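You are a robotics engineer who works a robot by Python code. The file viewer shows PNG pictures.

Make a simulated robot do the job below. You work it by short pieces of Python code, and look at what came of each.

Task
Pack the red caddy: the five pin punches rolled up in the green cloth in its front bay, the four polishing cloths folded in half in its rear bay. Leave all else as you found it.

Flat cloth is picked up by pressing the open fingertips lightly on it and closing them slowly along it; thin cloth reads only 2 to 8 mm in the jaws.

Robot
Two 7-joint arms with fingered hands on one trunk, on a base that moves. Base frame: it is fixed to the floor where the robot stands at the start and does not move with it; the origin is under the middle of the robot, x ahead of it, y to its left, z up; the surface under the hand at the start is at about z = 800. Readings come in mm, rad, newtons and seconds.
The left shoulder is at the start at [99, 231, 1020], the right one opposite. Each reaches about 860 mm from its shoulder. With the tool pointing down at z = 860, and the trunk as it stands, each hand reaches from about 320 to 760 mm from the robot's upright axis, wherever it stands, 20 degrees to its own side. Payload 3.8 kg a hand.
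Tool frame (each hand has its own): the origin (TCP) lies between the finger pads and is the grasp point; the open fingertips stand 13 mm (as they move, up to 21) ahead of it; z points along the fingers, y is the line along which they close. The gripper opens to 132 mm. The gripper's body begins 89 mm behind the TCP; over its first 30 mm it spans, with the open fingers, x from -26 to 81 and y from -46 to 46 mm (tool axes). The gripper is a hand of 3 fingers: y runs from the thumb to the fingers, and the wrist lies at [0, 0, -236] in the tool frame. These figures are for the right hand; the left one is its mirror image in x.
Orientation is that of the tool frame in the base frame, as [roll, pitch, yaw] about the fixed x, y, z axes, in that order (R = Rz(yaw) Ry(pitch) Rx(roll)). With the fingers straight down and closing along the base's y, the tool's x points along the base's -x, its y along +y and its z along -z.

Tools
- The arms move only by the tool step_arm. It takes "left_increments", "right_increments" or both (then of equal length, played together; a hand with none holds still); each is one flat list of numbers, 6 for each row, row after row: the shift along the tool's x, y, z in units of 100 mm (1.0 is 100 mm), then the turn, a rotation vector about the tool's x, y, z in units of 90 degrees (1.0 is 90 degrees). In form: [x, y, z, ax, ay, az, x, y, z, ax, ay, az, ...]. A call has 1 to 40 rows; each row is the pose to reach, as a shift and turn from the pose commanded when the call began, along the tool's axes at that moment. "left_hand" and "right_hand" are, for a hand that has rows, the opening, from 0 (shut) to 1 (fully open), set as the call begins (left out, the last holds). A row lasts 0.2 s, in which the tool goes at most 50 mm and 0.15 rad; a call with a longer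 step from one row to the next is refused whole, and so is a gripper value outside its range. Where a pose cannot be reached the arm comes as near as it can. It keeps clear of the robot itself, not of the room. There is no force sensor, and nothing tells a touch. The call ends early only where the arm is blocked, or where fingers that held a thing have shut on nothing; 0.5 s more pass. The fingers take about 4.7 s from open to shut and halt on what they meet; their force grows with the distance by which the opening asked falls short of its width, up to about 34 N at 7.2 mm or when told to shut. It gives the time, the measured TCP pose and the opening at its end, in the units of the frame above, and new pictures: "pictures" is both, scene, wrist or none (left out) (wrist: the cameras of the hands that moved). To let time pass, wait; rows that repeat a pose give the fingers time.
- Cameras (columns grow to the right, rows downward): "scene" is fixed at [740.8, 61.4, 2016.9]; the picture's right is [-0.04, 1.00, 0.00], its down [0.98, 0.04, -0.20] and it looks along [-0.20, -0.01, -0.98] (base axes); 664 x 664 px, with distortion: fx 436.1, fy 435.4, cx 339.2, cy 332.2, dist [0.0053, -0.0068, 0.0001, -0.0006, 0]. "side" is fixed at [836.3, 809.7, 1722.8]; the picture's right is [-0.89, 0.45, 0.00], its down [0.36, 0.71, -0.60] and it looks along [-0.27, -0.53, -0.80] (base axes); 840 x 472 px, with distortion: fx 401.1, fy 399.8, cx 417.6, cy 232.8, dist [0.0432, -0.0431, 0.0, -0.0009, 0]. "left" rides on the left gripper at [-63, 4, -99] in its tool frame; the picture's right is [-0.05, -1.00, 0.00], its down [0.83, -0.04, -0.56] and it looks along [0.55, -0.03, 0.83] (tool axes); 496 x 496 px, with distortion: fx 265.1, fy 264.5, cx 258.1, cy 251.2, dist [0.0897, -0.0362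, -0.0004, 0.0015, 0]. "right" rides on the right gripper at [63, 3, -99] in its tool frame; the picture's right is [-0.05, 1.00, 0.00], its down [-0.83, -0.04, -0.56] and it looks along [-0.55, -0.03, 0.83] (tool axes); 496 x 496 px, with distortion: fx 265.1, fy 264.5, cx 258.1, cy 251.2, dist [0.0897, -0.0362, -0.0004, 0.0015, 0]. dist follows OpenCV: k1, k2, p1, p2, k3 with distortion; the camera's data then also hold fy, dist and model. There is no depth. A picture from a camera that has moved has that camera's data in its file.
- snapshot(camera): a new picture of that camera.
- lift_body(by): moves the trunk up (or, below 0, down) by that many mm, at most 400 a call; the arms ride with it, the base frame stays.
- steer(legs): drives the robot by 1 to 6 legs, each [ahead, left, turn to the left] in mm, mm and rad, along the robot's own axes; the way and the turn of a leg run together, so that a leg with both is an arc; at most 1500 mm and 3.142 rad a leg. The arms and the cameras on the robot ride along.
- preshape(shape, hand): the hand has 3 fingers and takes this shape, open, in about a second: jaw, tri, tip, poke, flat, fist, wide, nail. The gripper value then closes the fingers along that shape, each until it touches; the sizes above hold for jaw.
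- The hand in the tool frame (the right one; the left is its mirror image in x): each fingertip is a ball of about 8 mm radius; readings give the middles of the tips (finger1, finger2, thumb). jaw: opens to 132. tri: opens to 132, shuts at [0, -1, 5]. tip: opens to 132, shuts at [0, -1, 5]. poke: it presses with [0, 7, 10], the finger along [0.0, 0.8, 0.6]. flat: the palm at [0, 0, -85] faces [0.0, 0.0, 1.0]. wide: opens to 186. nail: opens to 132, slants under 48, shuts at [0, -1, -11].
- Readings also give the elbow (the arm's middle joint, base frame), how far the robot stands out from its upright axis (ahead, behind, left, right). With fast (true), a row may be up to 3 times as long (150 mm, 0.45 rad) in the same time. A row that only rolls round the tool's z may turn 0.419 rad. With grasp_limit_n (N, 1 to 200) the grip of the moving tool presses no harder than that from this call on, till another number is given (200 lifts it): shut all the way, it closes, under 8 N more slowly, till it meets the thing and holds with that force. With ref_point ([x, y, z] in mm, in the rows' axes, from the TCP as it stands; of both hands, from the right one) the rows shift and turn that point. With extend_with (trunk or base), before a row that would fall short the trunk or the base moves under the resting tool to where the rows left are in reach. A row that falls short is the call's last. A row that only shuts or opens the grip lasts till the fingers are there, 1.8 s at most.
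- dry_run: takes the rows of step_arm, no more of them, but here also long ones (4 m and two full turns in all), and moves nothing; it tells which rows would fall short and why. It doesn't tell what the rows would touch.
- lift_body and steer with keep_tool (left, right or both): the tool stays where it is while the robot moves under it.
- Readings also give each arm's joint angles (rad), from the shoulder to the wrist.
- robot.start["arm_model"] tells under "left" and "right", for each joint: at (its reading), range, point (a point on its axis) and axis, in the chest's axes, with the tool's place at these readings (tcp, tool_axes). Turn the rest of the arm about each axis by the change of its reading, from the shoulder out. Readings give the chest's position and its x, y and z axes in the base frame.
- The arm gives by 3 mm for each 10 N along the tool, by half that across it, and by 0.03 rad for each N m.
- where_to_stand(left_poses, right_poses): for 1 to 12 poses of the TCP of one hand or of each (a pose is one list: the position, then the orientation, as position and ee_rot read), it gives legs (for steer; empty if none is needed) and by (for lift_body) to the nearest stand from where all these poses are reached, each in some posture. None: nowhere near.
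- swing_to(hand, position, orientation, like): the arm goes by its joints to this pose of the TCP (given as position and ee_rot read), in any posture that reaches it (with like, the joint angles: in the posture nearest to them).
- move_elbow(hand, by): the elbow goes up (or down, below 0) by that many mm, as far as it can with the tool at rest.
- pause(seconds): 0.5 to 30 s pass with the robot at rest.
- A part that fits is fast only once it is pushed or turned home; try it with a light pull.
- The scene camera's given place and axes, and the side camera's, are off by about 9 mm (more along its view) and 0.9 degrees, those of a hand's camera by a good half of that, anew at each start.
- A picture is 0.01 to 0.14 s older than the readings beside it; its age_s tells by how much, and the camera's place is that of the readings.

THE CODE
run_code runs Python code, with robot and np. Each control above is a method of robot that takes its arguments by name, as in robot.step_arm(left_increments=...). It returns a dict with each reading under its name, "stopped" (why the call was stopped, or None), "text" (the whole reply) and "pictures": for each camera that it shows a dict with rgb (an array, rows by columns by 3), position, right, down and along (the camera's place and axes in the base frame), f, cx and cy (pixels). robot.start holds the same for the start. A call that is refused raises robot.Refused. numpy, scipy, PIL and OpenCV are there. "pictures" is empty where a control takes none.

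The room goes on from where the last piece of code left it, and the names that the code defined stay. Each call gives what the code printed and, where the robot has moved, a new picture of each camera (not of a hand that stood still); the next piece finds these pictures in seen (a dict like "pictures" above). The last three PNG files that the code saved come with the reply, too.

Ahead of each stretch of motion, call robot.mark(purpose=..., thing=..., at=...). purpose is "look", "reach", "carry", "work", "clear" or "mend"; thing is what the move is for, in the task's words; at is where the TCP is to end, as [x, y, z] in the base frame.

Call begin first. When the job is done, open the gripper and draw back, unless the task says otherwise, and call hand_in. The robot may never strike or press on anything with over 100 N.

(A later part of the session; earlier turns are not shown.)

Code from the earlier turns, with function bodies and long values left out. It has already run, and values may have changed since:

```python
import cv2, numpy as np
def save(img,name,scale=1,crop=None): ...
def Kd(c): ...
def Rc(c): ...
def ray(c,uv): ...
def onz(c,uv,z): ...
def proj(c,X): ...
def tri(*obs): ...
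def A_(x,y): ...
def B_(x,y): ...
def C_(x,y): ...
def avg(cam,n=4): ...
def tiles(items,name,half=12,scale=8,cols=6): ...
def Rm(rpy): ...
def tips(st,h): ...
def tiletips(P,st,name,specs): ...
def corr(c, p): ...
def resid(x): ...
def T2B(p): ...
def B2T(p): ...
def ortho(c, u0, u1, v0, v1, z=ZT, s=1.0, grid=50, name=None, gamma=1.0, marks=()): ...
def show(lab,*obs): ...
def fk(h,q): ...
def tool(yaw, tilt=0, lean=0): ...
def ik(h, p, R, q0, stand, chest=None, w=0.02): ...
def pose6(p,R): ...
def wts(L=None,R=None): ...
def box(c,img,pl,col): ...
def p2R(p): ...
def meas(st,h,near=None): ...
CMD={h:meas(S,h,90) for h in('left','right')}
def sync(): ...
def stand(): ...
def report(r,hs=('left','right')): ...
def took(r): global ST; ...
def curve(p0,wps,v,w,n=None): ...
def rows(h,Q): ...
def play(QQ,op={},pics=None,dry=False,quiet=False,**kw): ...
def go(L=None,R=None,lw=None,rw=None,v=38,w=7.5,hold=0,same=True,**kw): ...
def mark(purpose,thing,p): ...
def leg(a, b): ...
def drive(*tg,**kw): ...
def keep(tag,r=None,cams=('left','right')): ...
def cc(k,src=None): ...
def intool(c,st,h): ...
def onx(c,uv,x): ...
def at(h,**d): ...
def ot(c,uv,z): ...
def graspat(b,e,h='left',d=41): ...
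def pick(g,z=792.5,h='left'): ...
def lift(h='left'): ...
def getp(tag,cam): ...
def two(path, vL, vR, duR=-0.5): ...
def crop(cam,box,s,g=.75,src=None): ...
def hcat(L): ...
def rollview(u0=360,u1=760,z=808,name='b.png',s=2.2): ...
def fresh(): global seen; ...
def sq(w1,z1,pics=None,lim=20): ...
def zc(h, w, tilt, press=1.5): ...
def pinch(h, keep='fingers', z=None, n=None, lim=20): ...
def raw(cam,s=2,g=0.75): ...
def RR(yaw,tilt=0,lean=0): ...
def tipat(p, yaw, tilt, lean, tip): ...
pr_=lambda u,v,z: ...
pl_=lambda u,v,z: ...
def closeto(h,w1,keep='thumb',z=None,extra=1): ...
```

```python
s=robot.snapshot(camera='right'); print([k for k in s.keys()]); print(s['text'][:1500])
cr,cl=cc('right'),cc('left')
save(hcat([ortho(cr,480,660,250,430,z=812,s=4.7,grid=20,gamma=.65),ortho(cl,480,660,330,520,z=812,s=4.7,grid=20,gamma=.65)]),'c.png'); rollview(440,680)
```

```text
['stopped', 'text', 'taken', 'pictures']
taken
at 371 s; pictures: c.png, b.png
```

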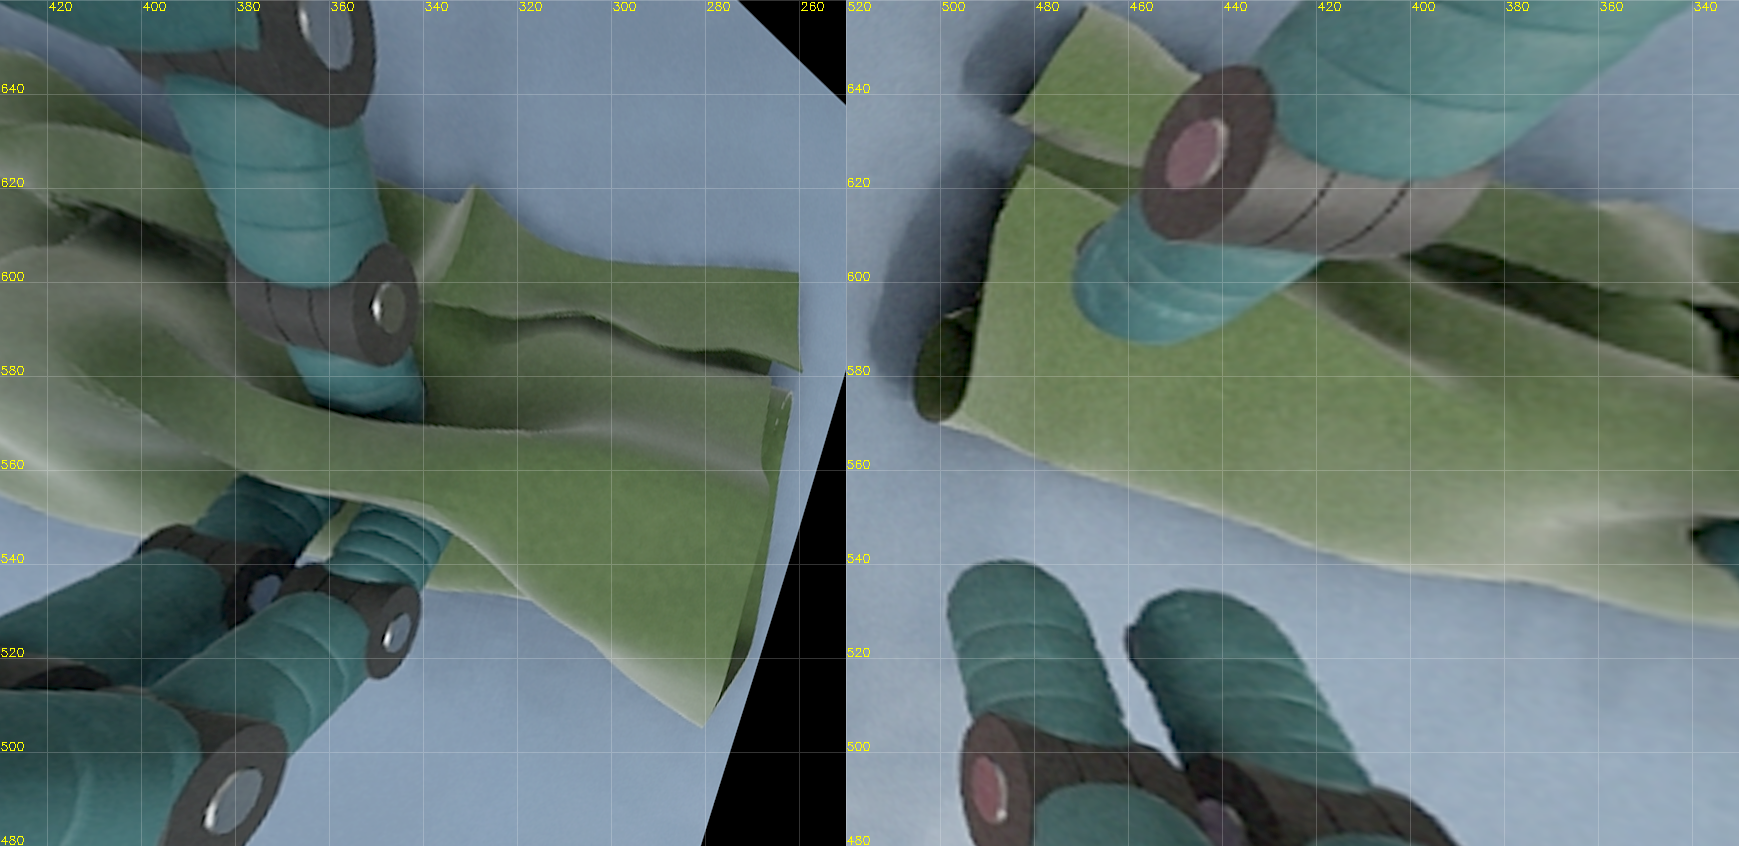

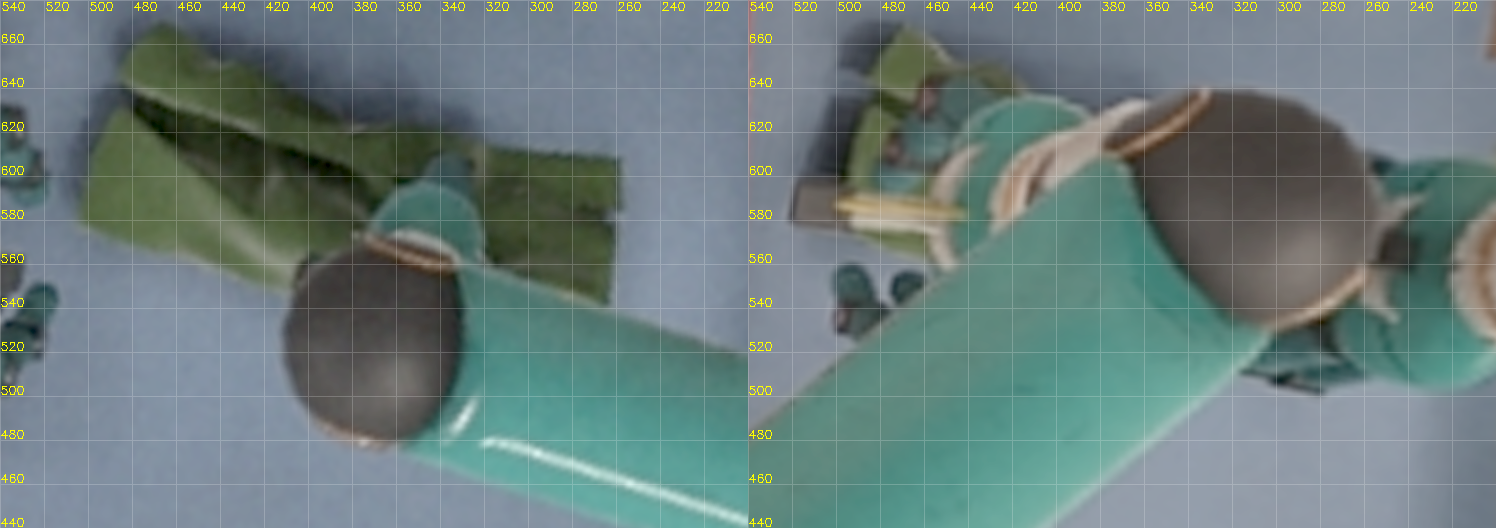

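```python
mark('carry','pin punches rolled in the green cloth',at('right',dz=18)[:3])
r=go(R=[at('right',dz=18)],v=6)
fresh(); save(hcat([crop('left',(100,100,450,496),2.3),crop('right',(50,0,450,450),2.02)]),'a.png')
```

```text
t 372.6 stopped None
  right [561.4 340.6 849.  166.1   0.   -0.2] off [ 0.6  0.3 -0.4  0.1  0.  -0.2] w 7.1 tips [[11.9, 5.8, 2.2], [-11.6, 5.0, 3.0], [-0.2, -7.0, 0.3]]
at 373 s; pictures: scene, right, side, a.png
```

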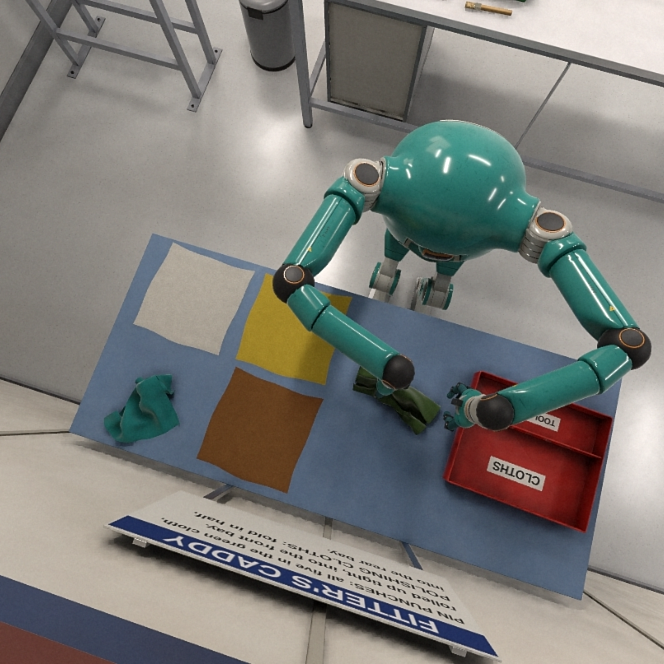

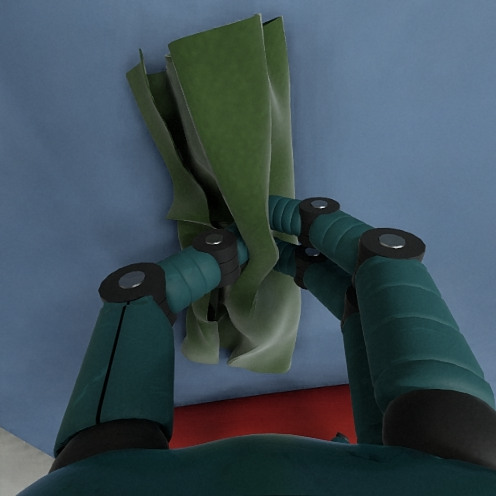

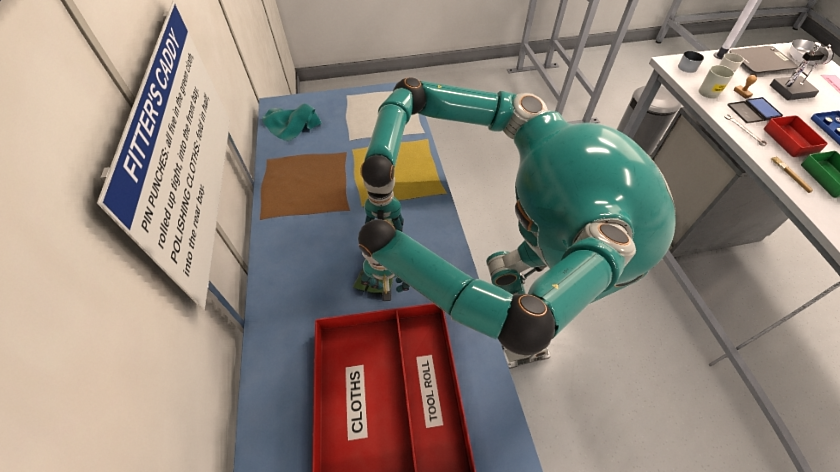

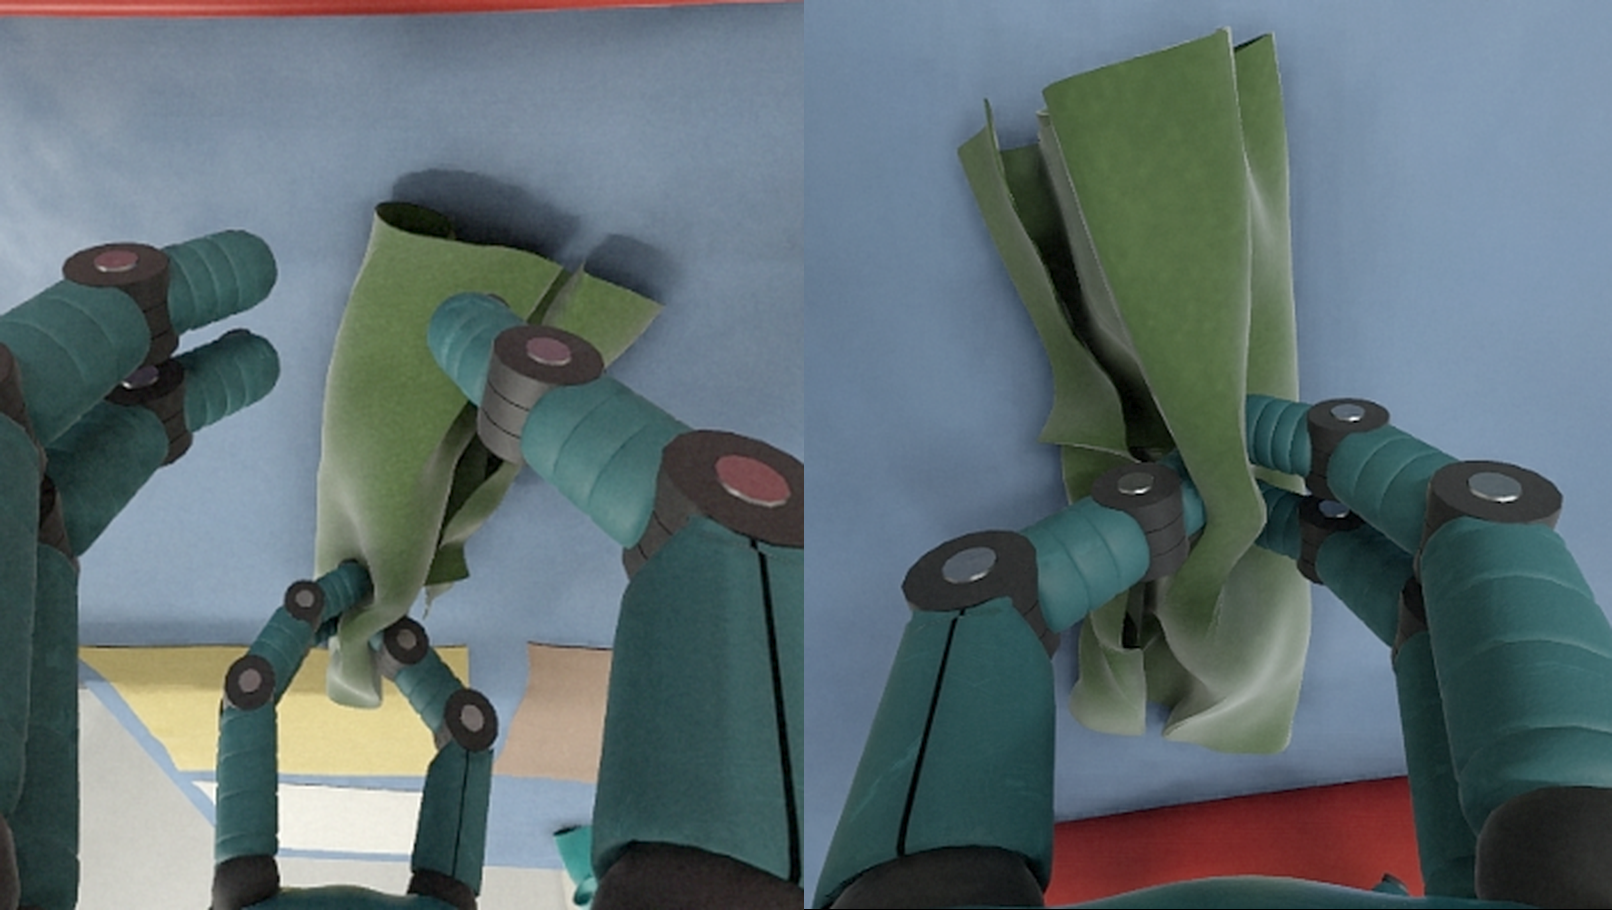

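```python
r=go(R=[at('right',dz=15)],v=6)
fresh(); save(hcat([crop('left',(100,100,450,496),2.3),crop('right',(50,0,450,450),2.02)]),'a.png')
save(hcat([crop('side',(330,220,450,320),7),crop('scene',(330,340,470,450),6.36)]),'b.png')
```

```text
t 374.3 stopped None
  right [560.8 340.3 863.4 166.1   0.   -0.3] off [-0.  -0.  -1.   0.1  0.  -0.3] w 7.1 tips [[11.9, 5.8, 2.2], [-11.6, 5.0, 3.0], [-0.2, -7.0, 0.3]]
at 375 s; pictures: scene, right, side, a.png, b.png
```

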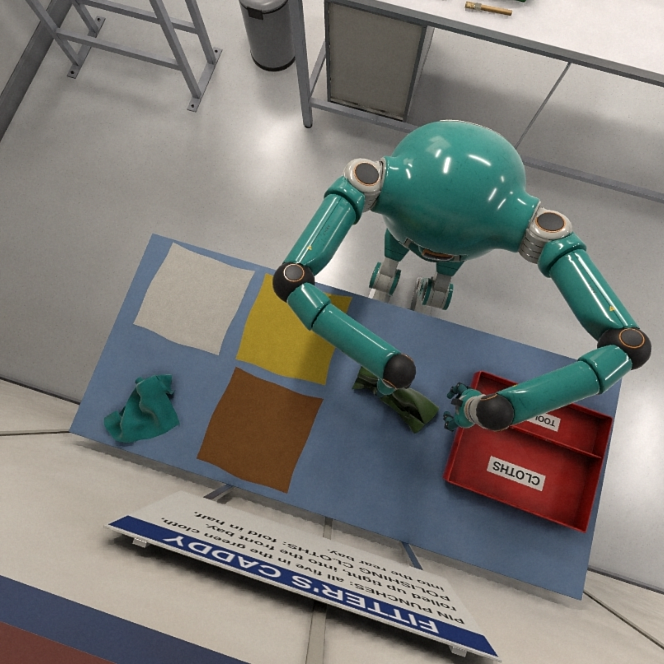

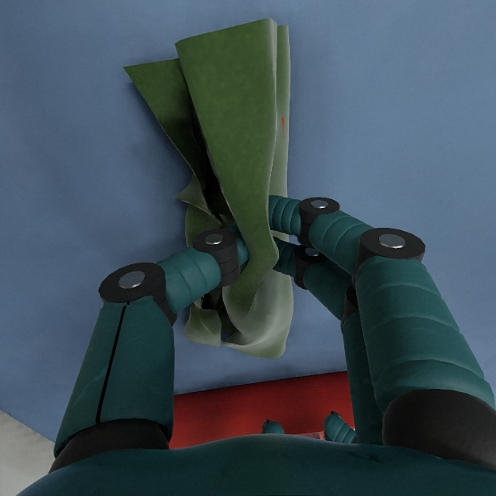

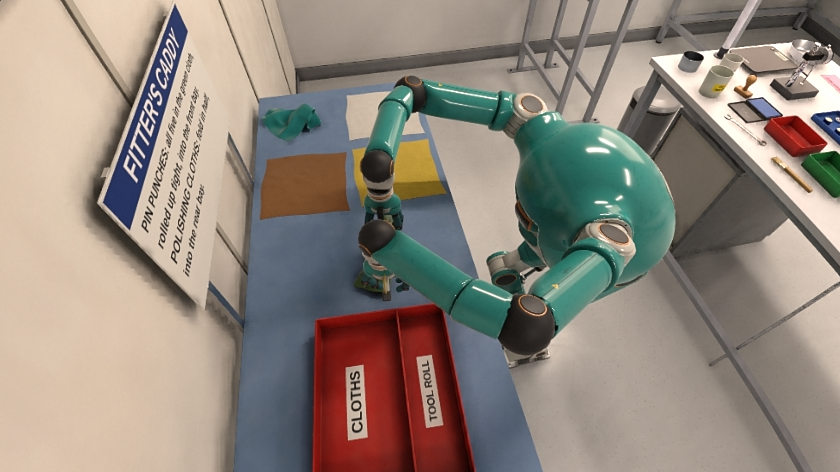

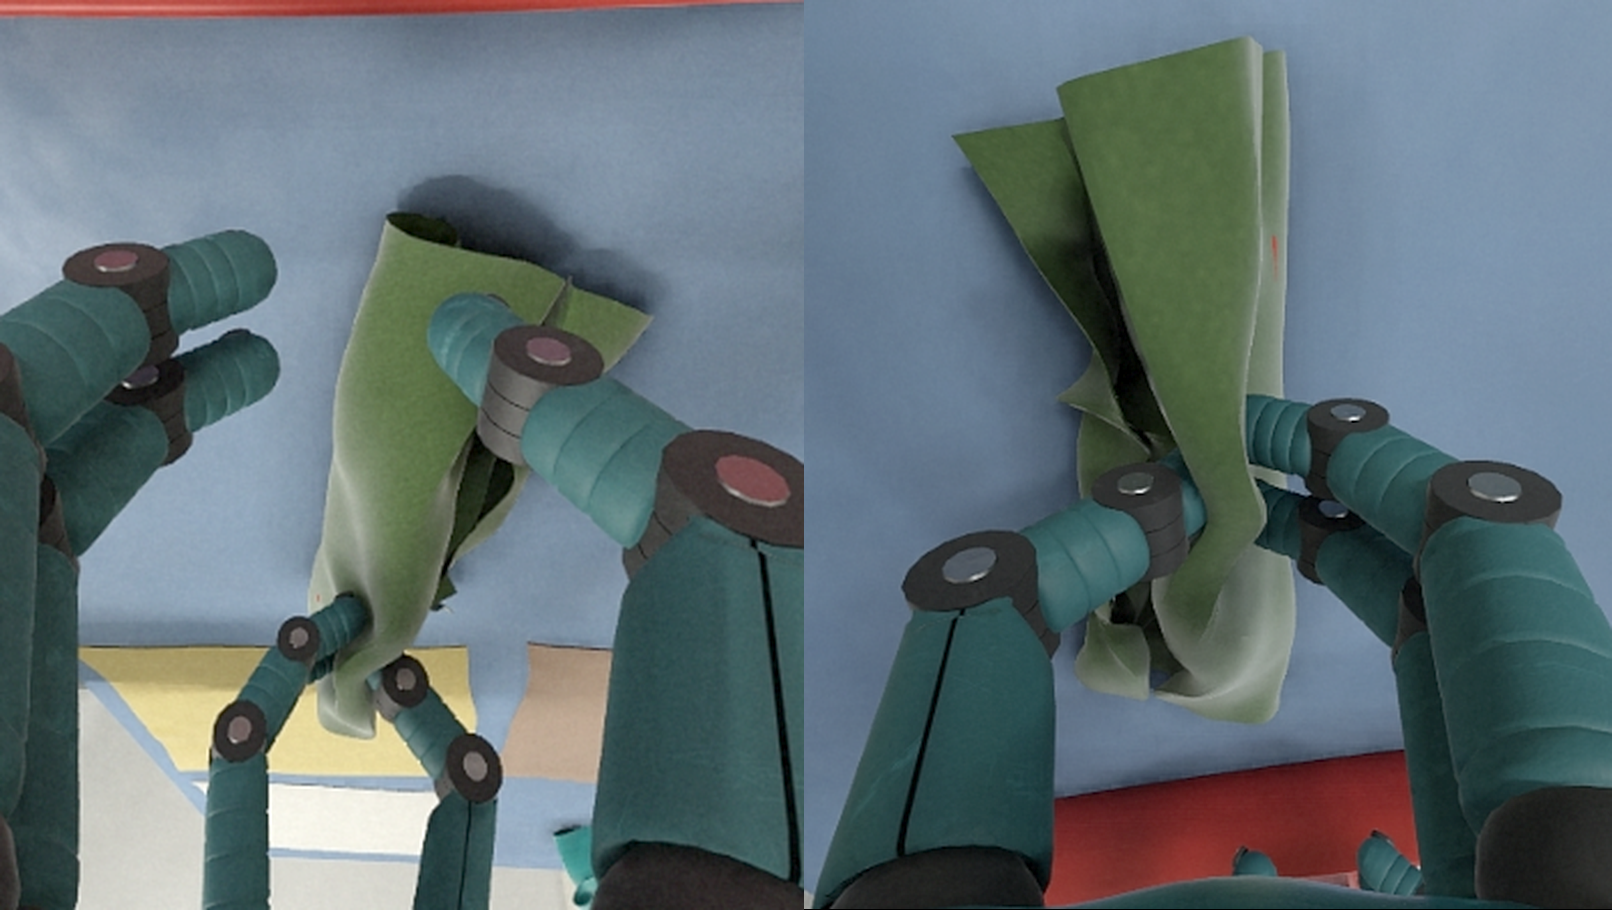

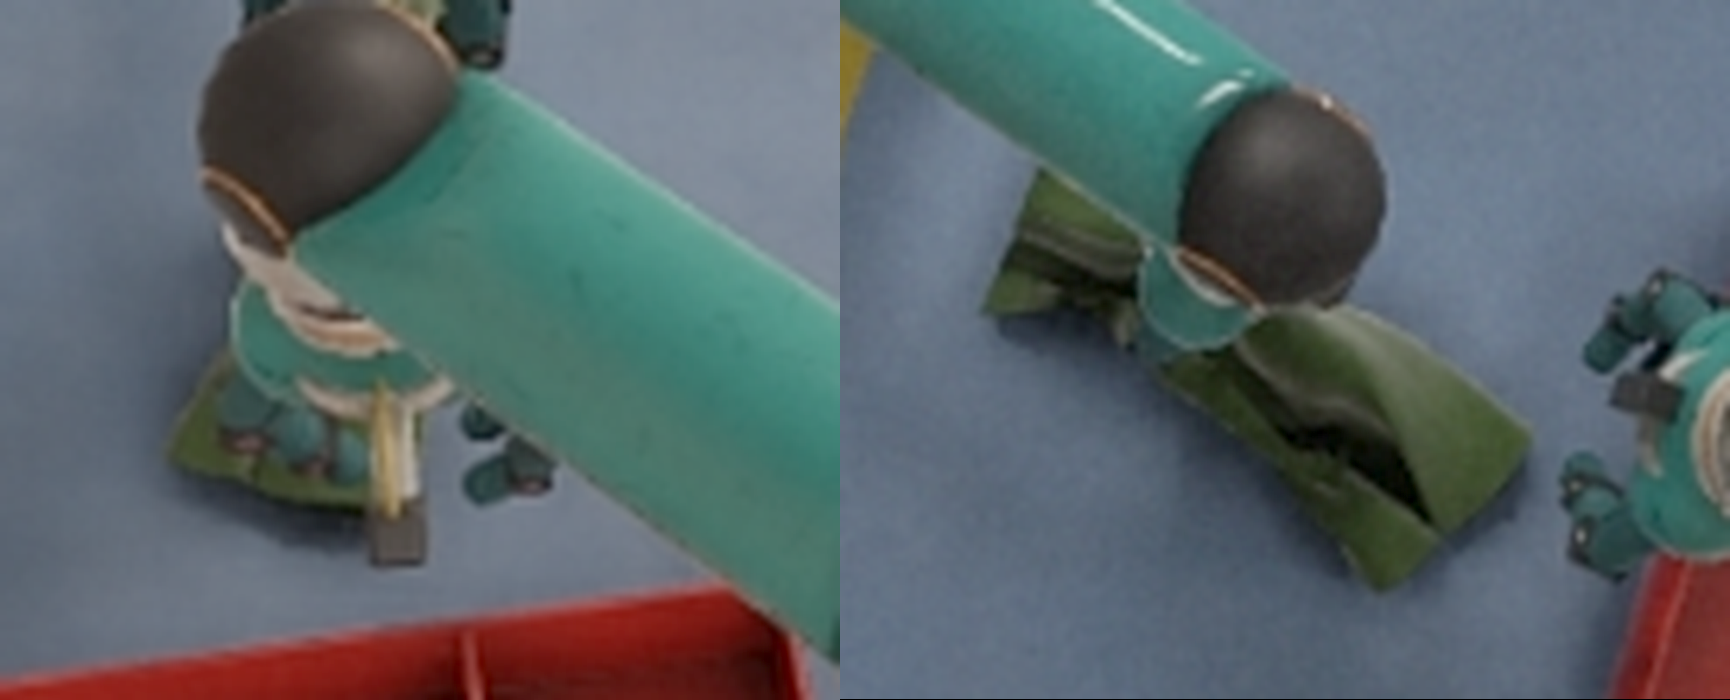

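```python
mark('mend','pin punches rolled in the green cloth',(520,342,868))
r=go(R=[(552,341,872,169,0,0),(520,342,873,180,0,0)],L=[(530,520,890,182,3,-8)],v=14,w=3.5)
fresh(); save(hcat([crop('left',(100,100,450,496),2.3),crop('right',(50,0,450,450),2.02)]),'a.png'); rollview(420,660)
```

```text
t 376.4 stopped None
  left [529.1 520.2 889.2 181.8   3.   -8. ] off [-0.9  0.2 -0.8 -0.2  0.  -0. ] w 31.6 tips [[-12.9, 23.5, 4.8], [12.0, 23.0, 5.1], [0.7, -23.7, 4.5]]
  right [520.7 342.3 873.  180.1  -0.1  -0.1] off [ 0.7  0.3  0.   0.1 -0.1 -0.1] w 6.8 tips [[12.0, 5.0, 2.7], [-11.6, 5.0, 3.0], [-0.2, -7.0, 0.3]]
at 377 s; pictures: scene, right, left, side, a.png, b.png
```

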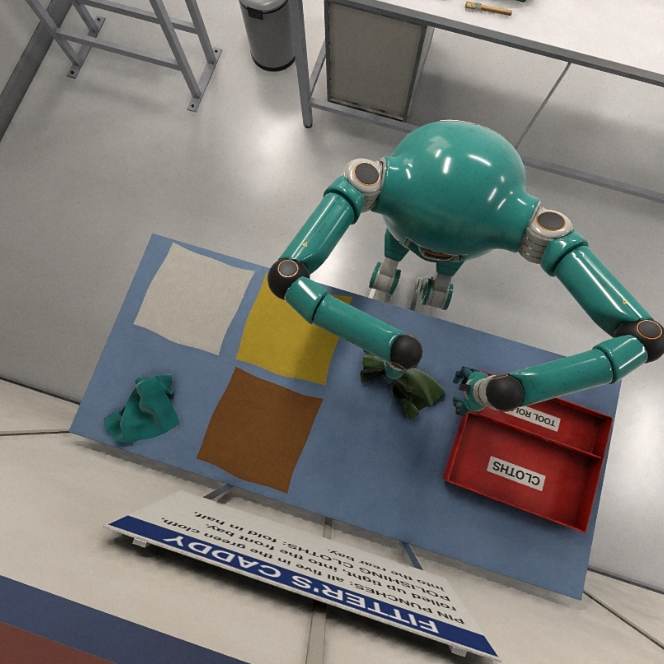

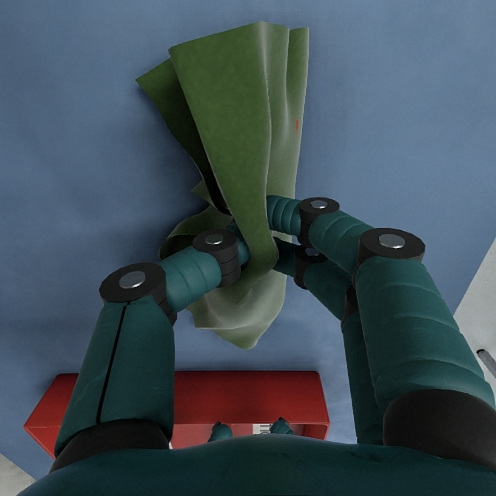

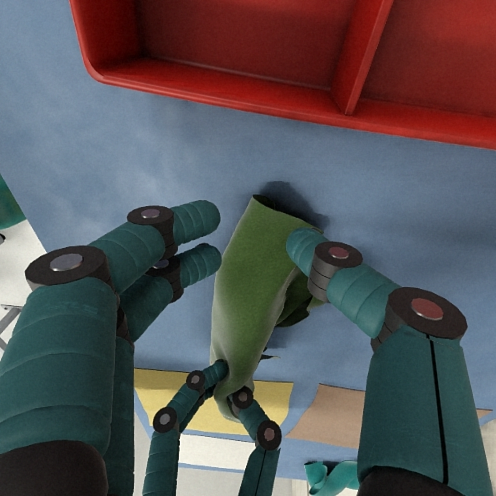

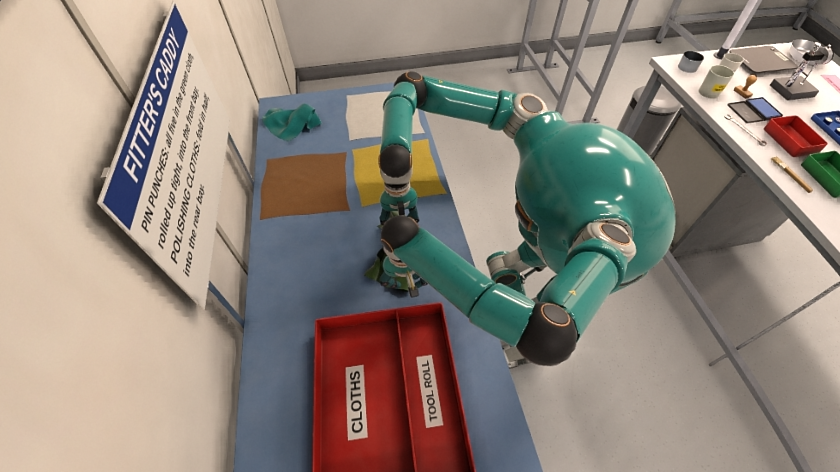

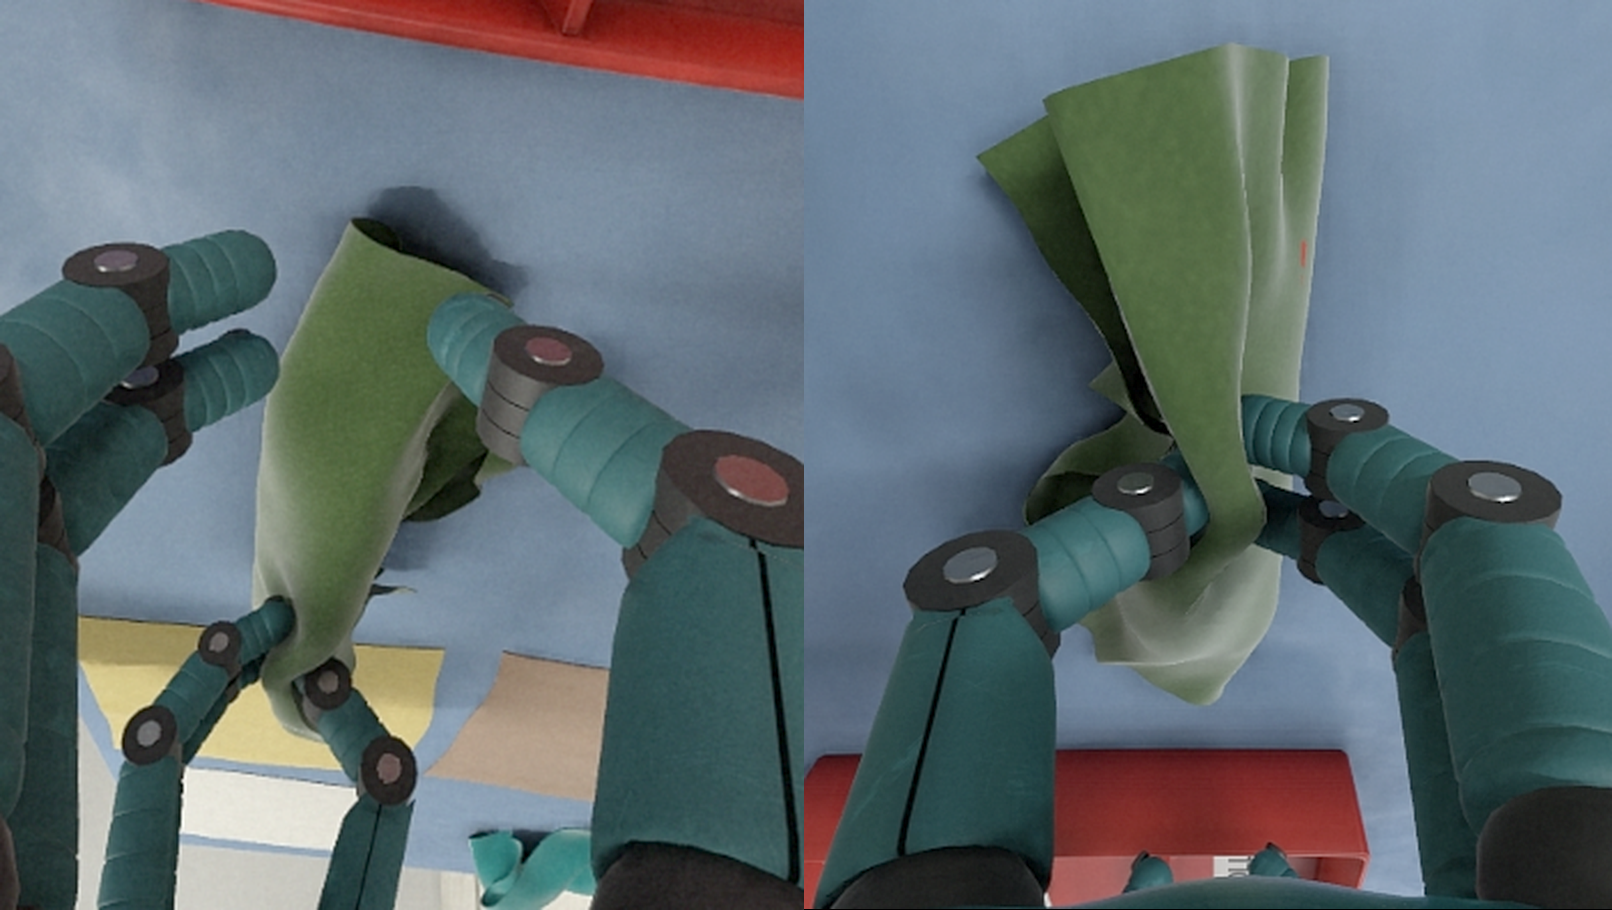

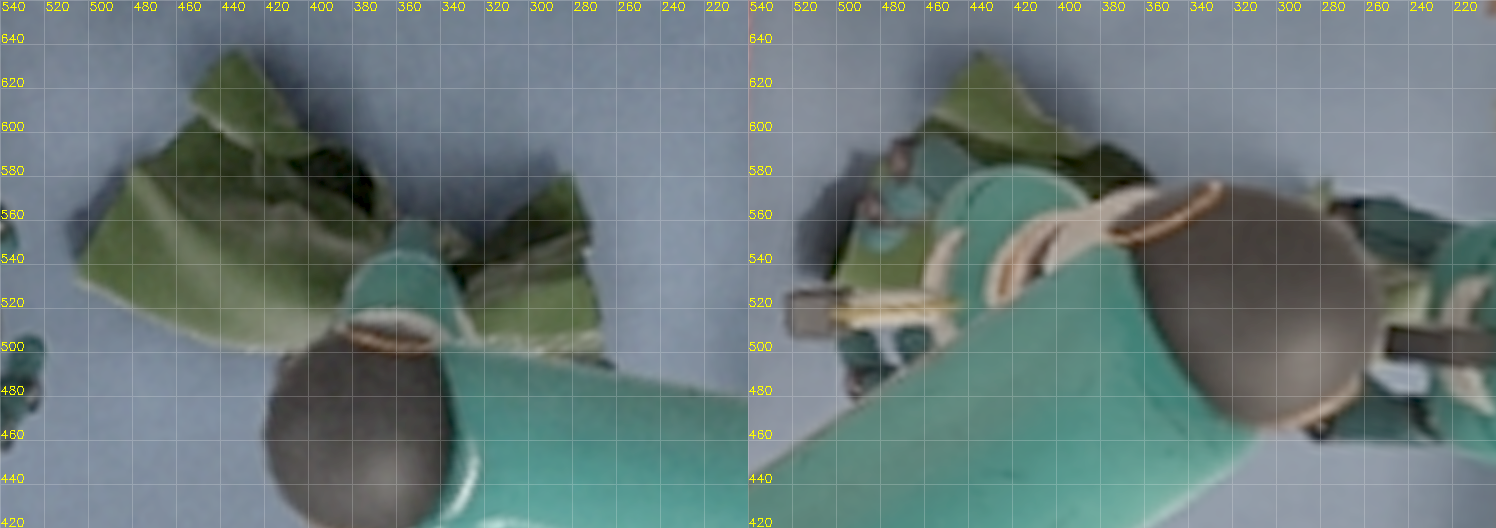

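```python
mark('mend','pin punches rolled in the green cloth',(507,342,847))
r=go(R=[(514,342,860,180,3,0),(506,342,847,180,8,0)],v=7)
fresh(); save(hcat([crop('left',(100,100,450,496),2.3),crop('right',(50,0,450,450),2.02)]),'a.png'); rollview(420,660)
```

```text
t 379.2 stopped None
  right [506.  342.  847.6 180.    8.1   0.2] off [ 0.  -0.   0.6 -0.   0.1  0.2] w 6.8 tips [[12.0, 5.0, 2.7], [-11.6, 5.0, 3.0], [-0.2, -7.0, 0.3]]
at 380 s; pictures: scene, right, side, a.png, b.png
```

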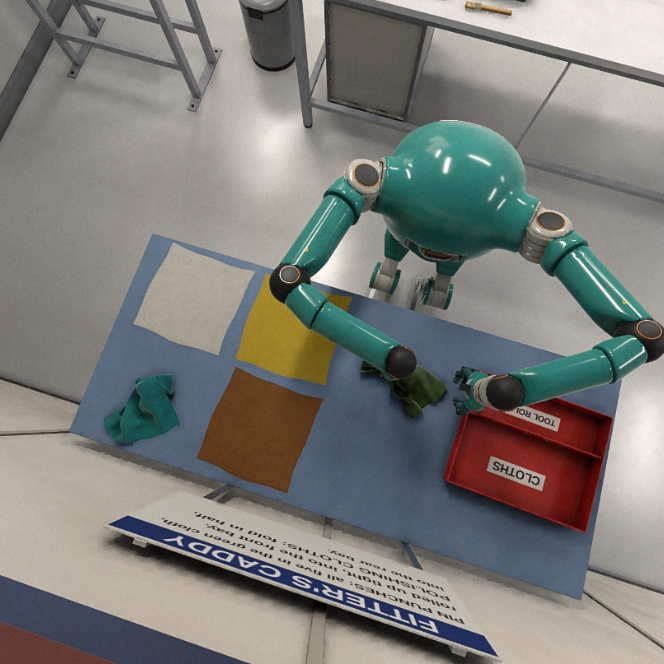

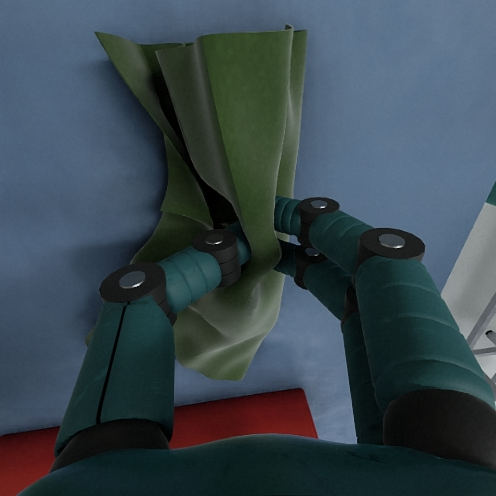

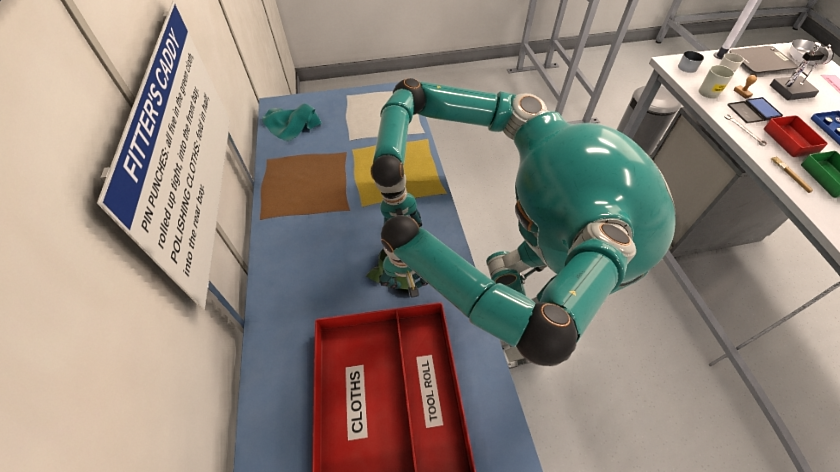

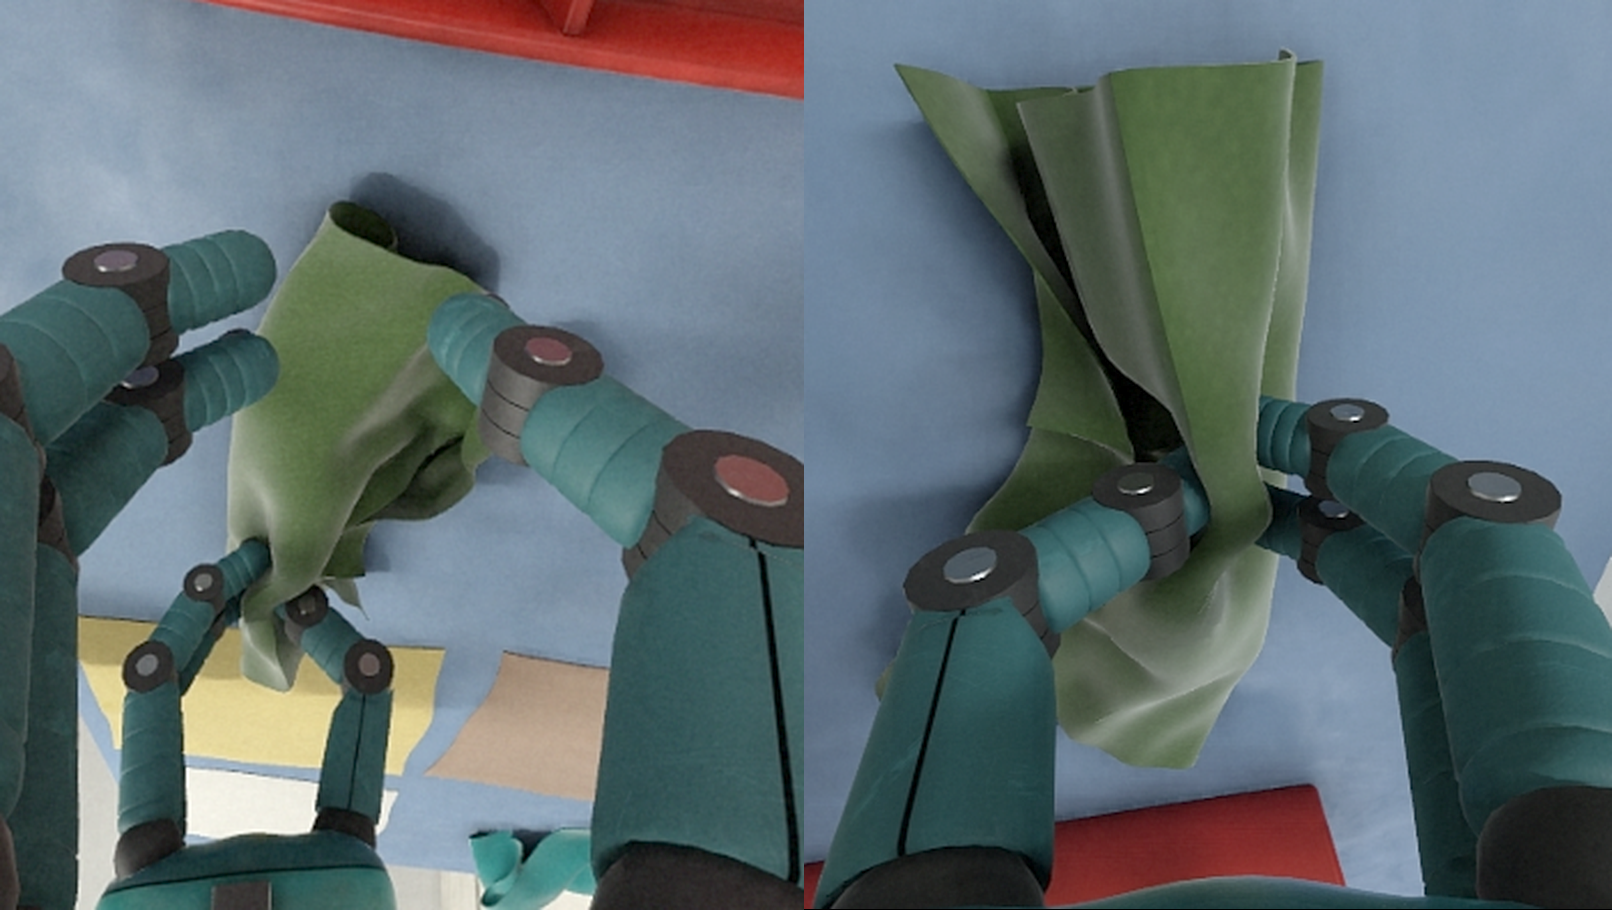

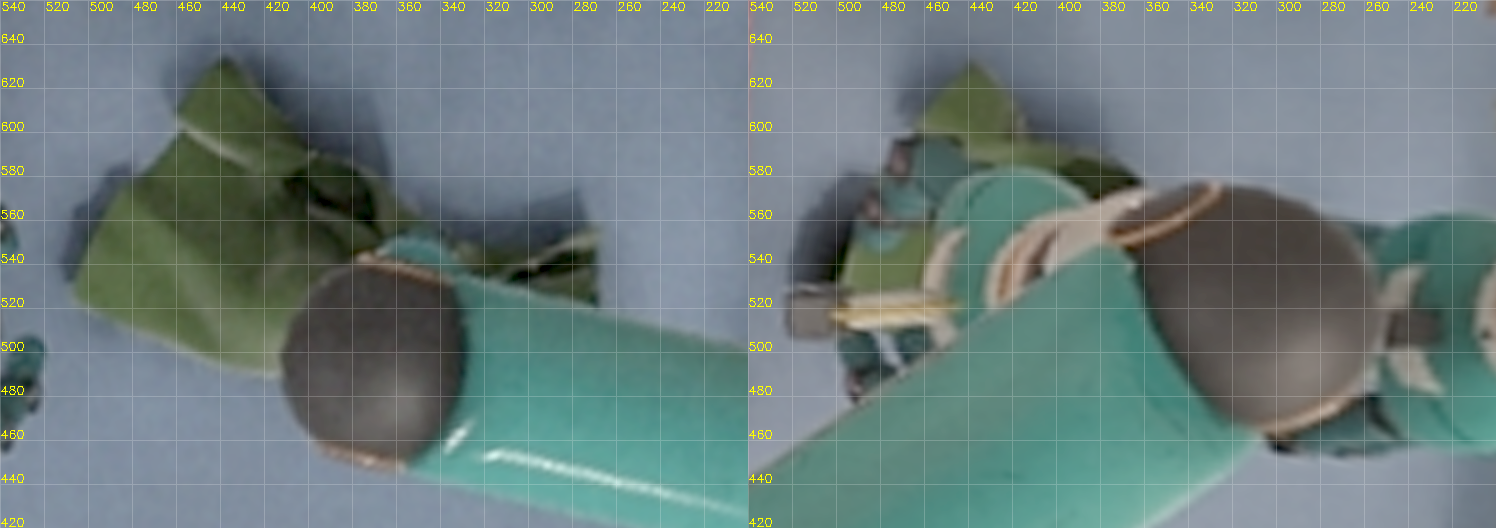

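```python
mark('clear','green cloth',(525,322,905))
r=play({'right':closeto('right',34,keep='thumb',extra=0)},{'right':34})
r=go(R=[at('right',dz=30,du=-3),(528,322,905,180,8,4)],L=[(560,490,895,176,6,-8)],v=24)
fresh(); cr,cl=cc('right'),cc('left')
save(hcat([ortho(cr,460,650,240,430,z=812,s=4.5,grid=20,gamma=.65),ortho(cl,460,650,330,520,z=812,s=4.5,grid=20,gamma=.65)]),'c.png'); rollview(440,660)
save(hcat([crop('left',(100,100,450,496),2.3),crop('right',(50,0,450,450),2.02)]),'a.png')
```

```text
t 380.9 stopped None
  right [492.9 342.  846.8 180.1   8.    0.3] off [ 0.5  0.  -0.2  0.1 -0.   0.3] w 35.0 tips [[12.5, 25.5, 4.7], [-11.5, 24.8, 5.3], [0.2, -27.2, 3.4]]
t 382.7 stopped None
  left [559.4 489.8 894.3 176.2   5.8  -8.1] off [-0.6 -0.2 -0.7  0.2 -0.2 -0.1] w 31.6 tips [[-12.9, 23.5, 4.8], [12.0, 23.0, 5.1], [0.7, -23.7, 4.5]]
  right [528.5 322.  905.4 180.    8.2   4.2] off [0.5 0.  0.4 0.  0.2 0.2] w 34.7 tips [[12.5, 25.5, 4.7], [-11.5, 24.8, 5.3], [0.2, -26.1, 4.7]]
at 383 s; pictures: scene, right, left, side, c.png, b.png, a.png
```

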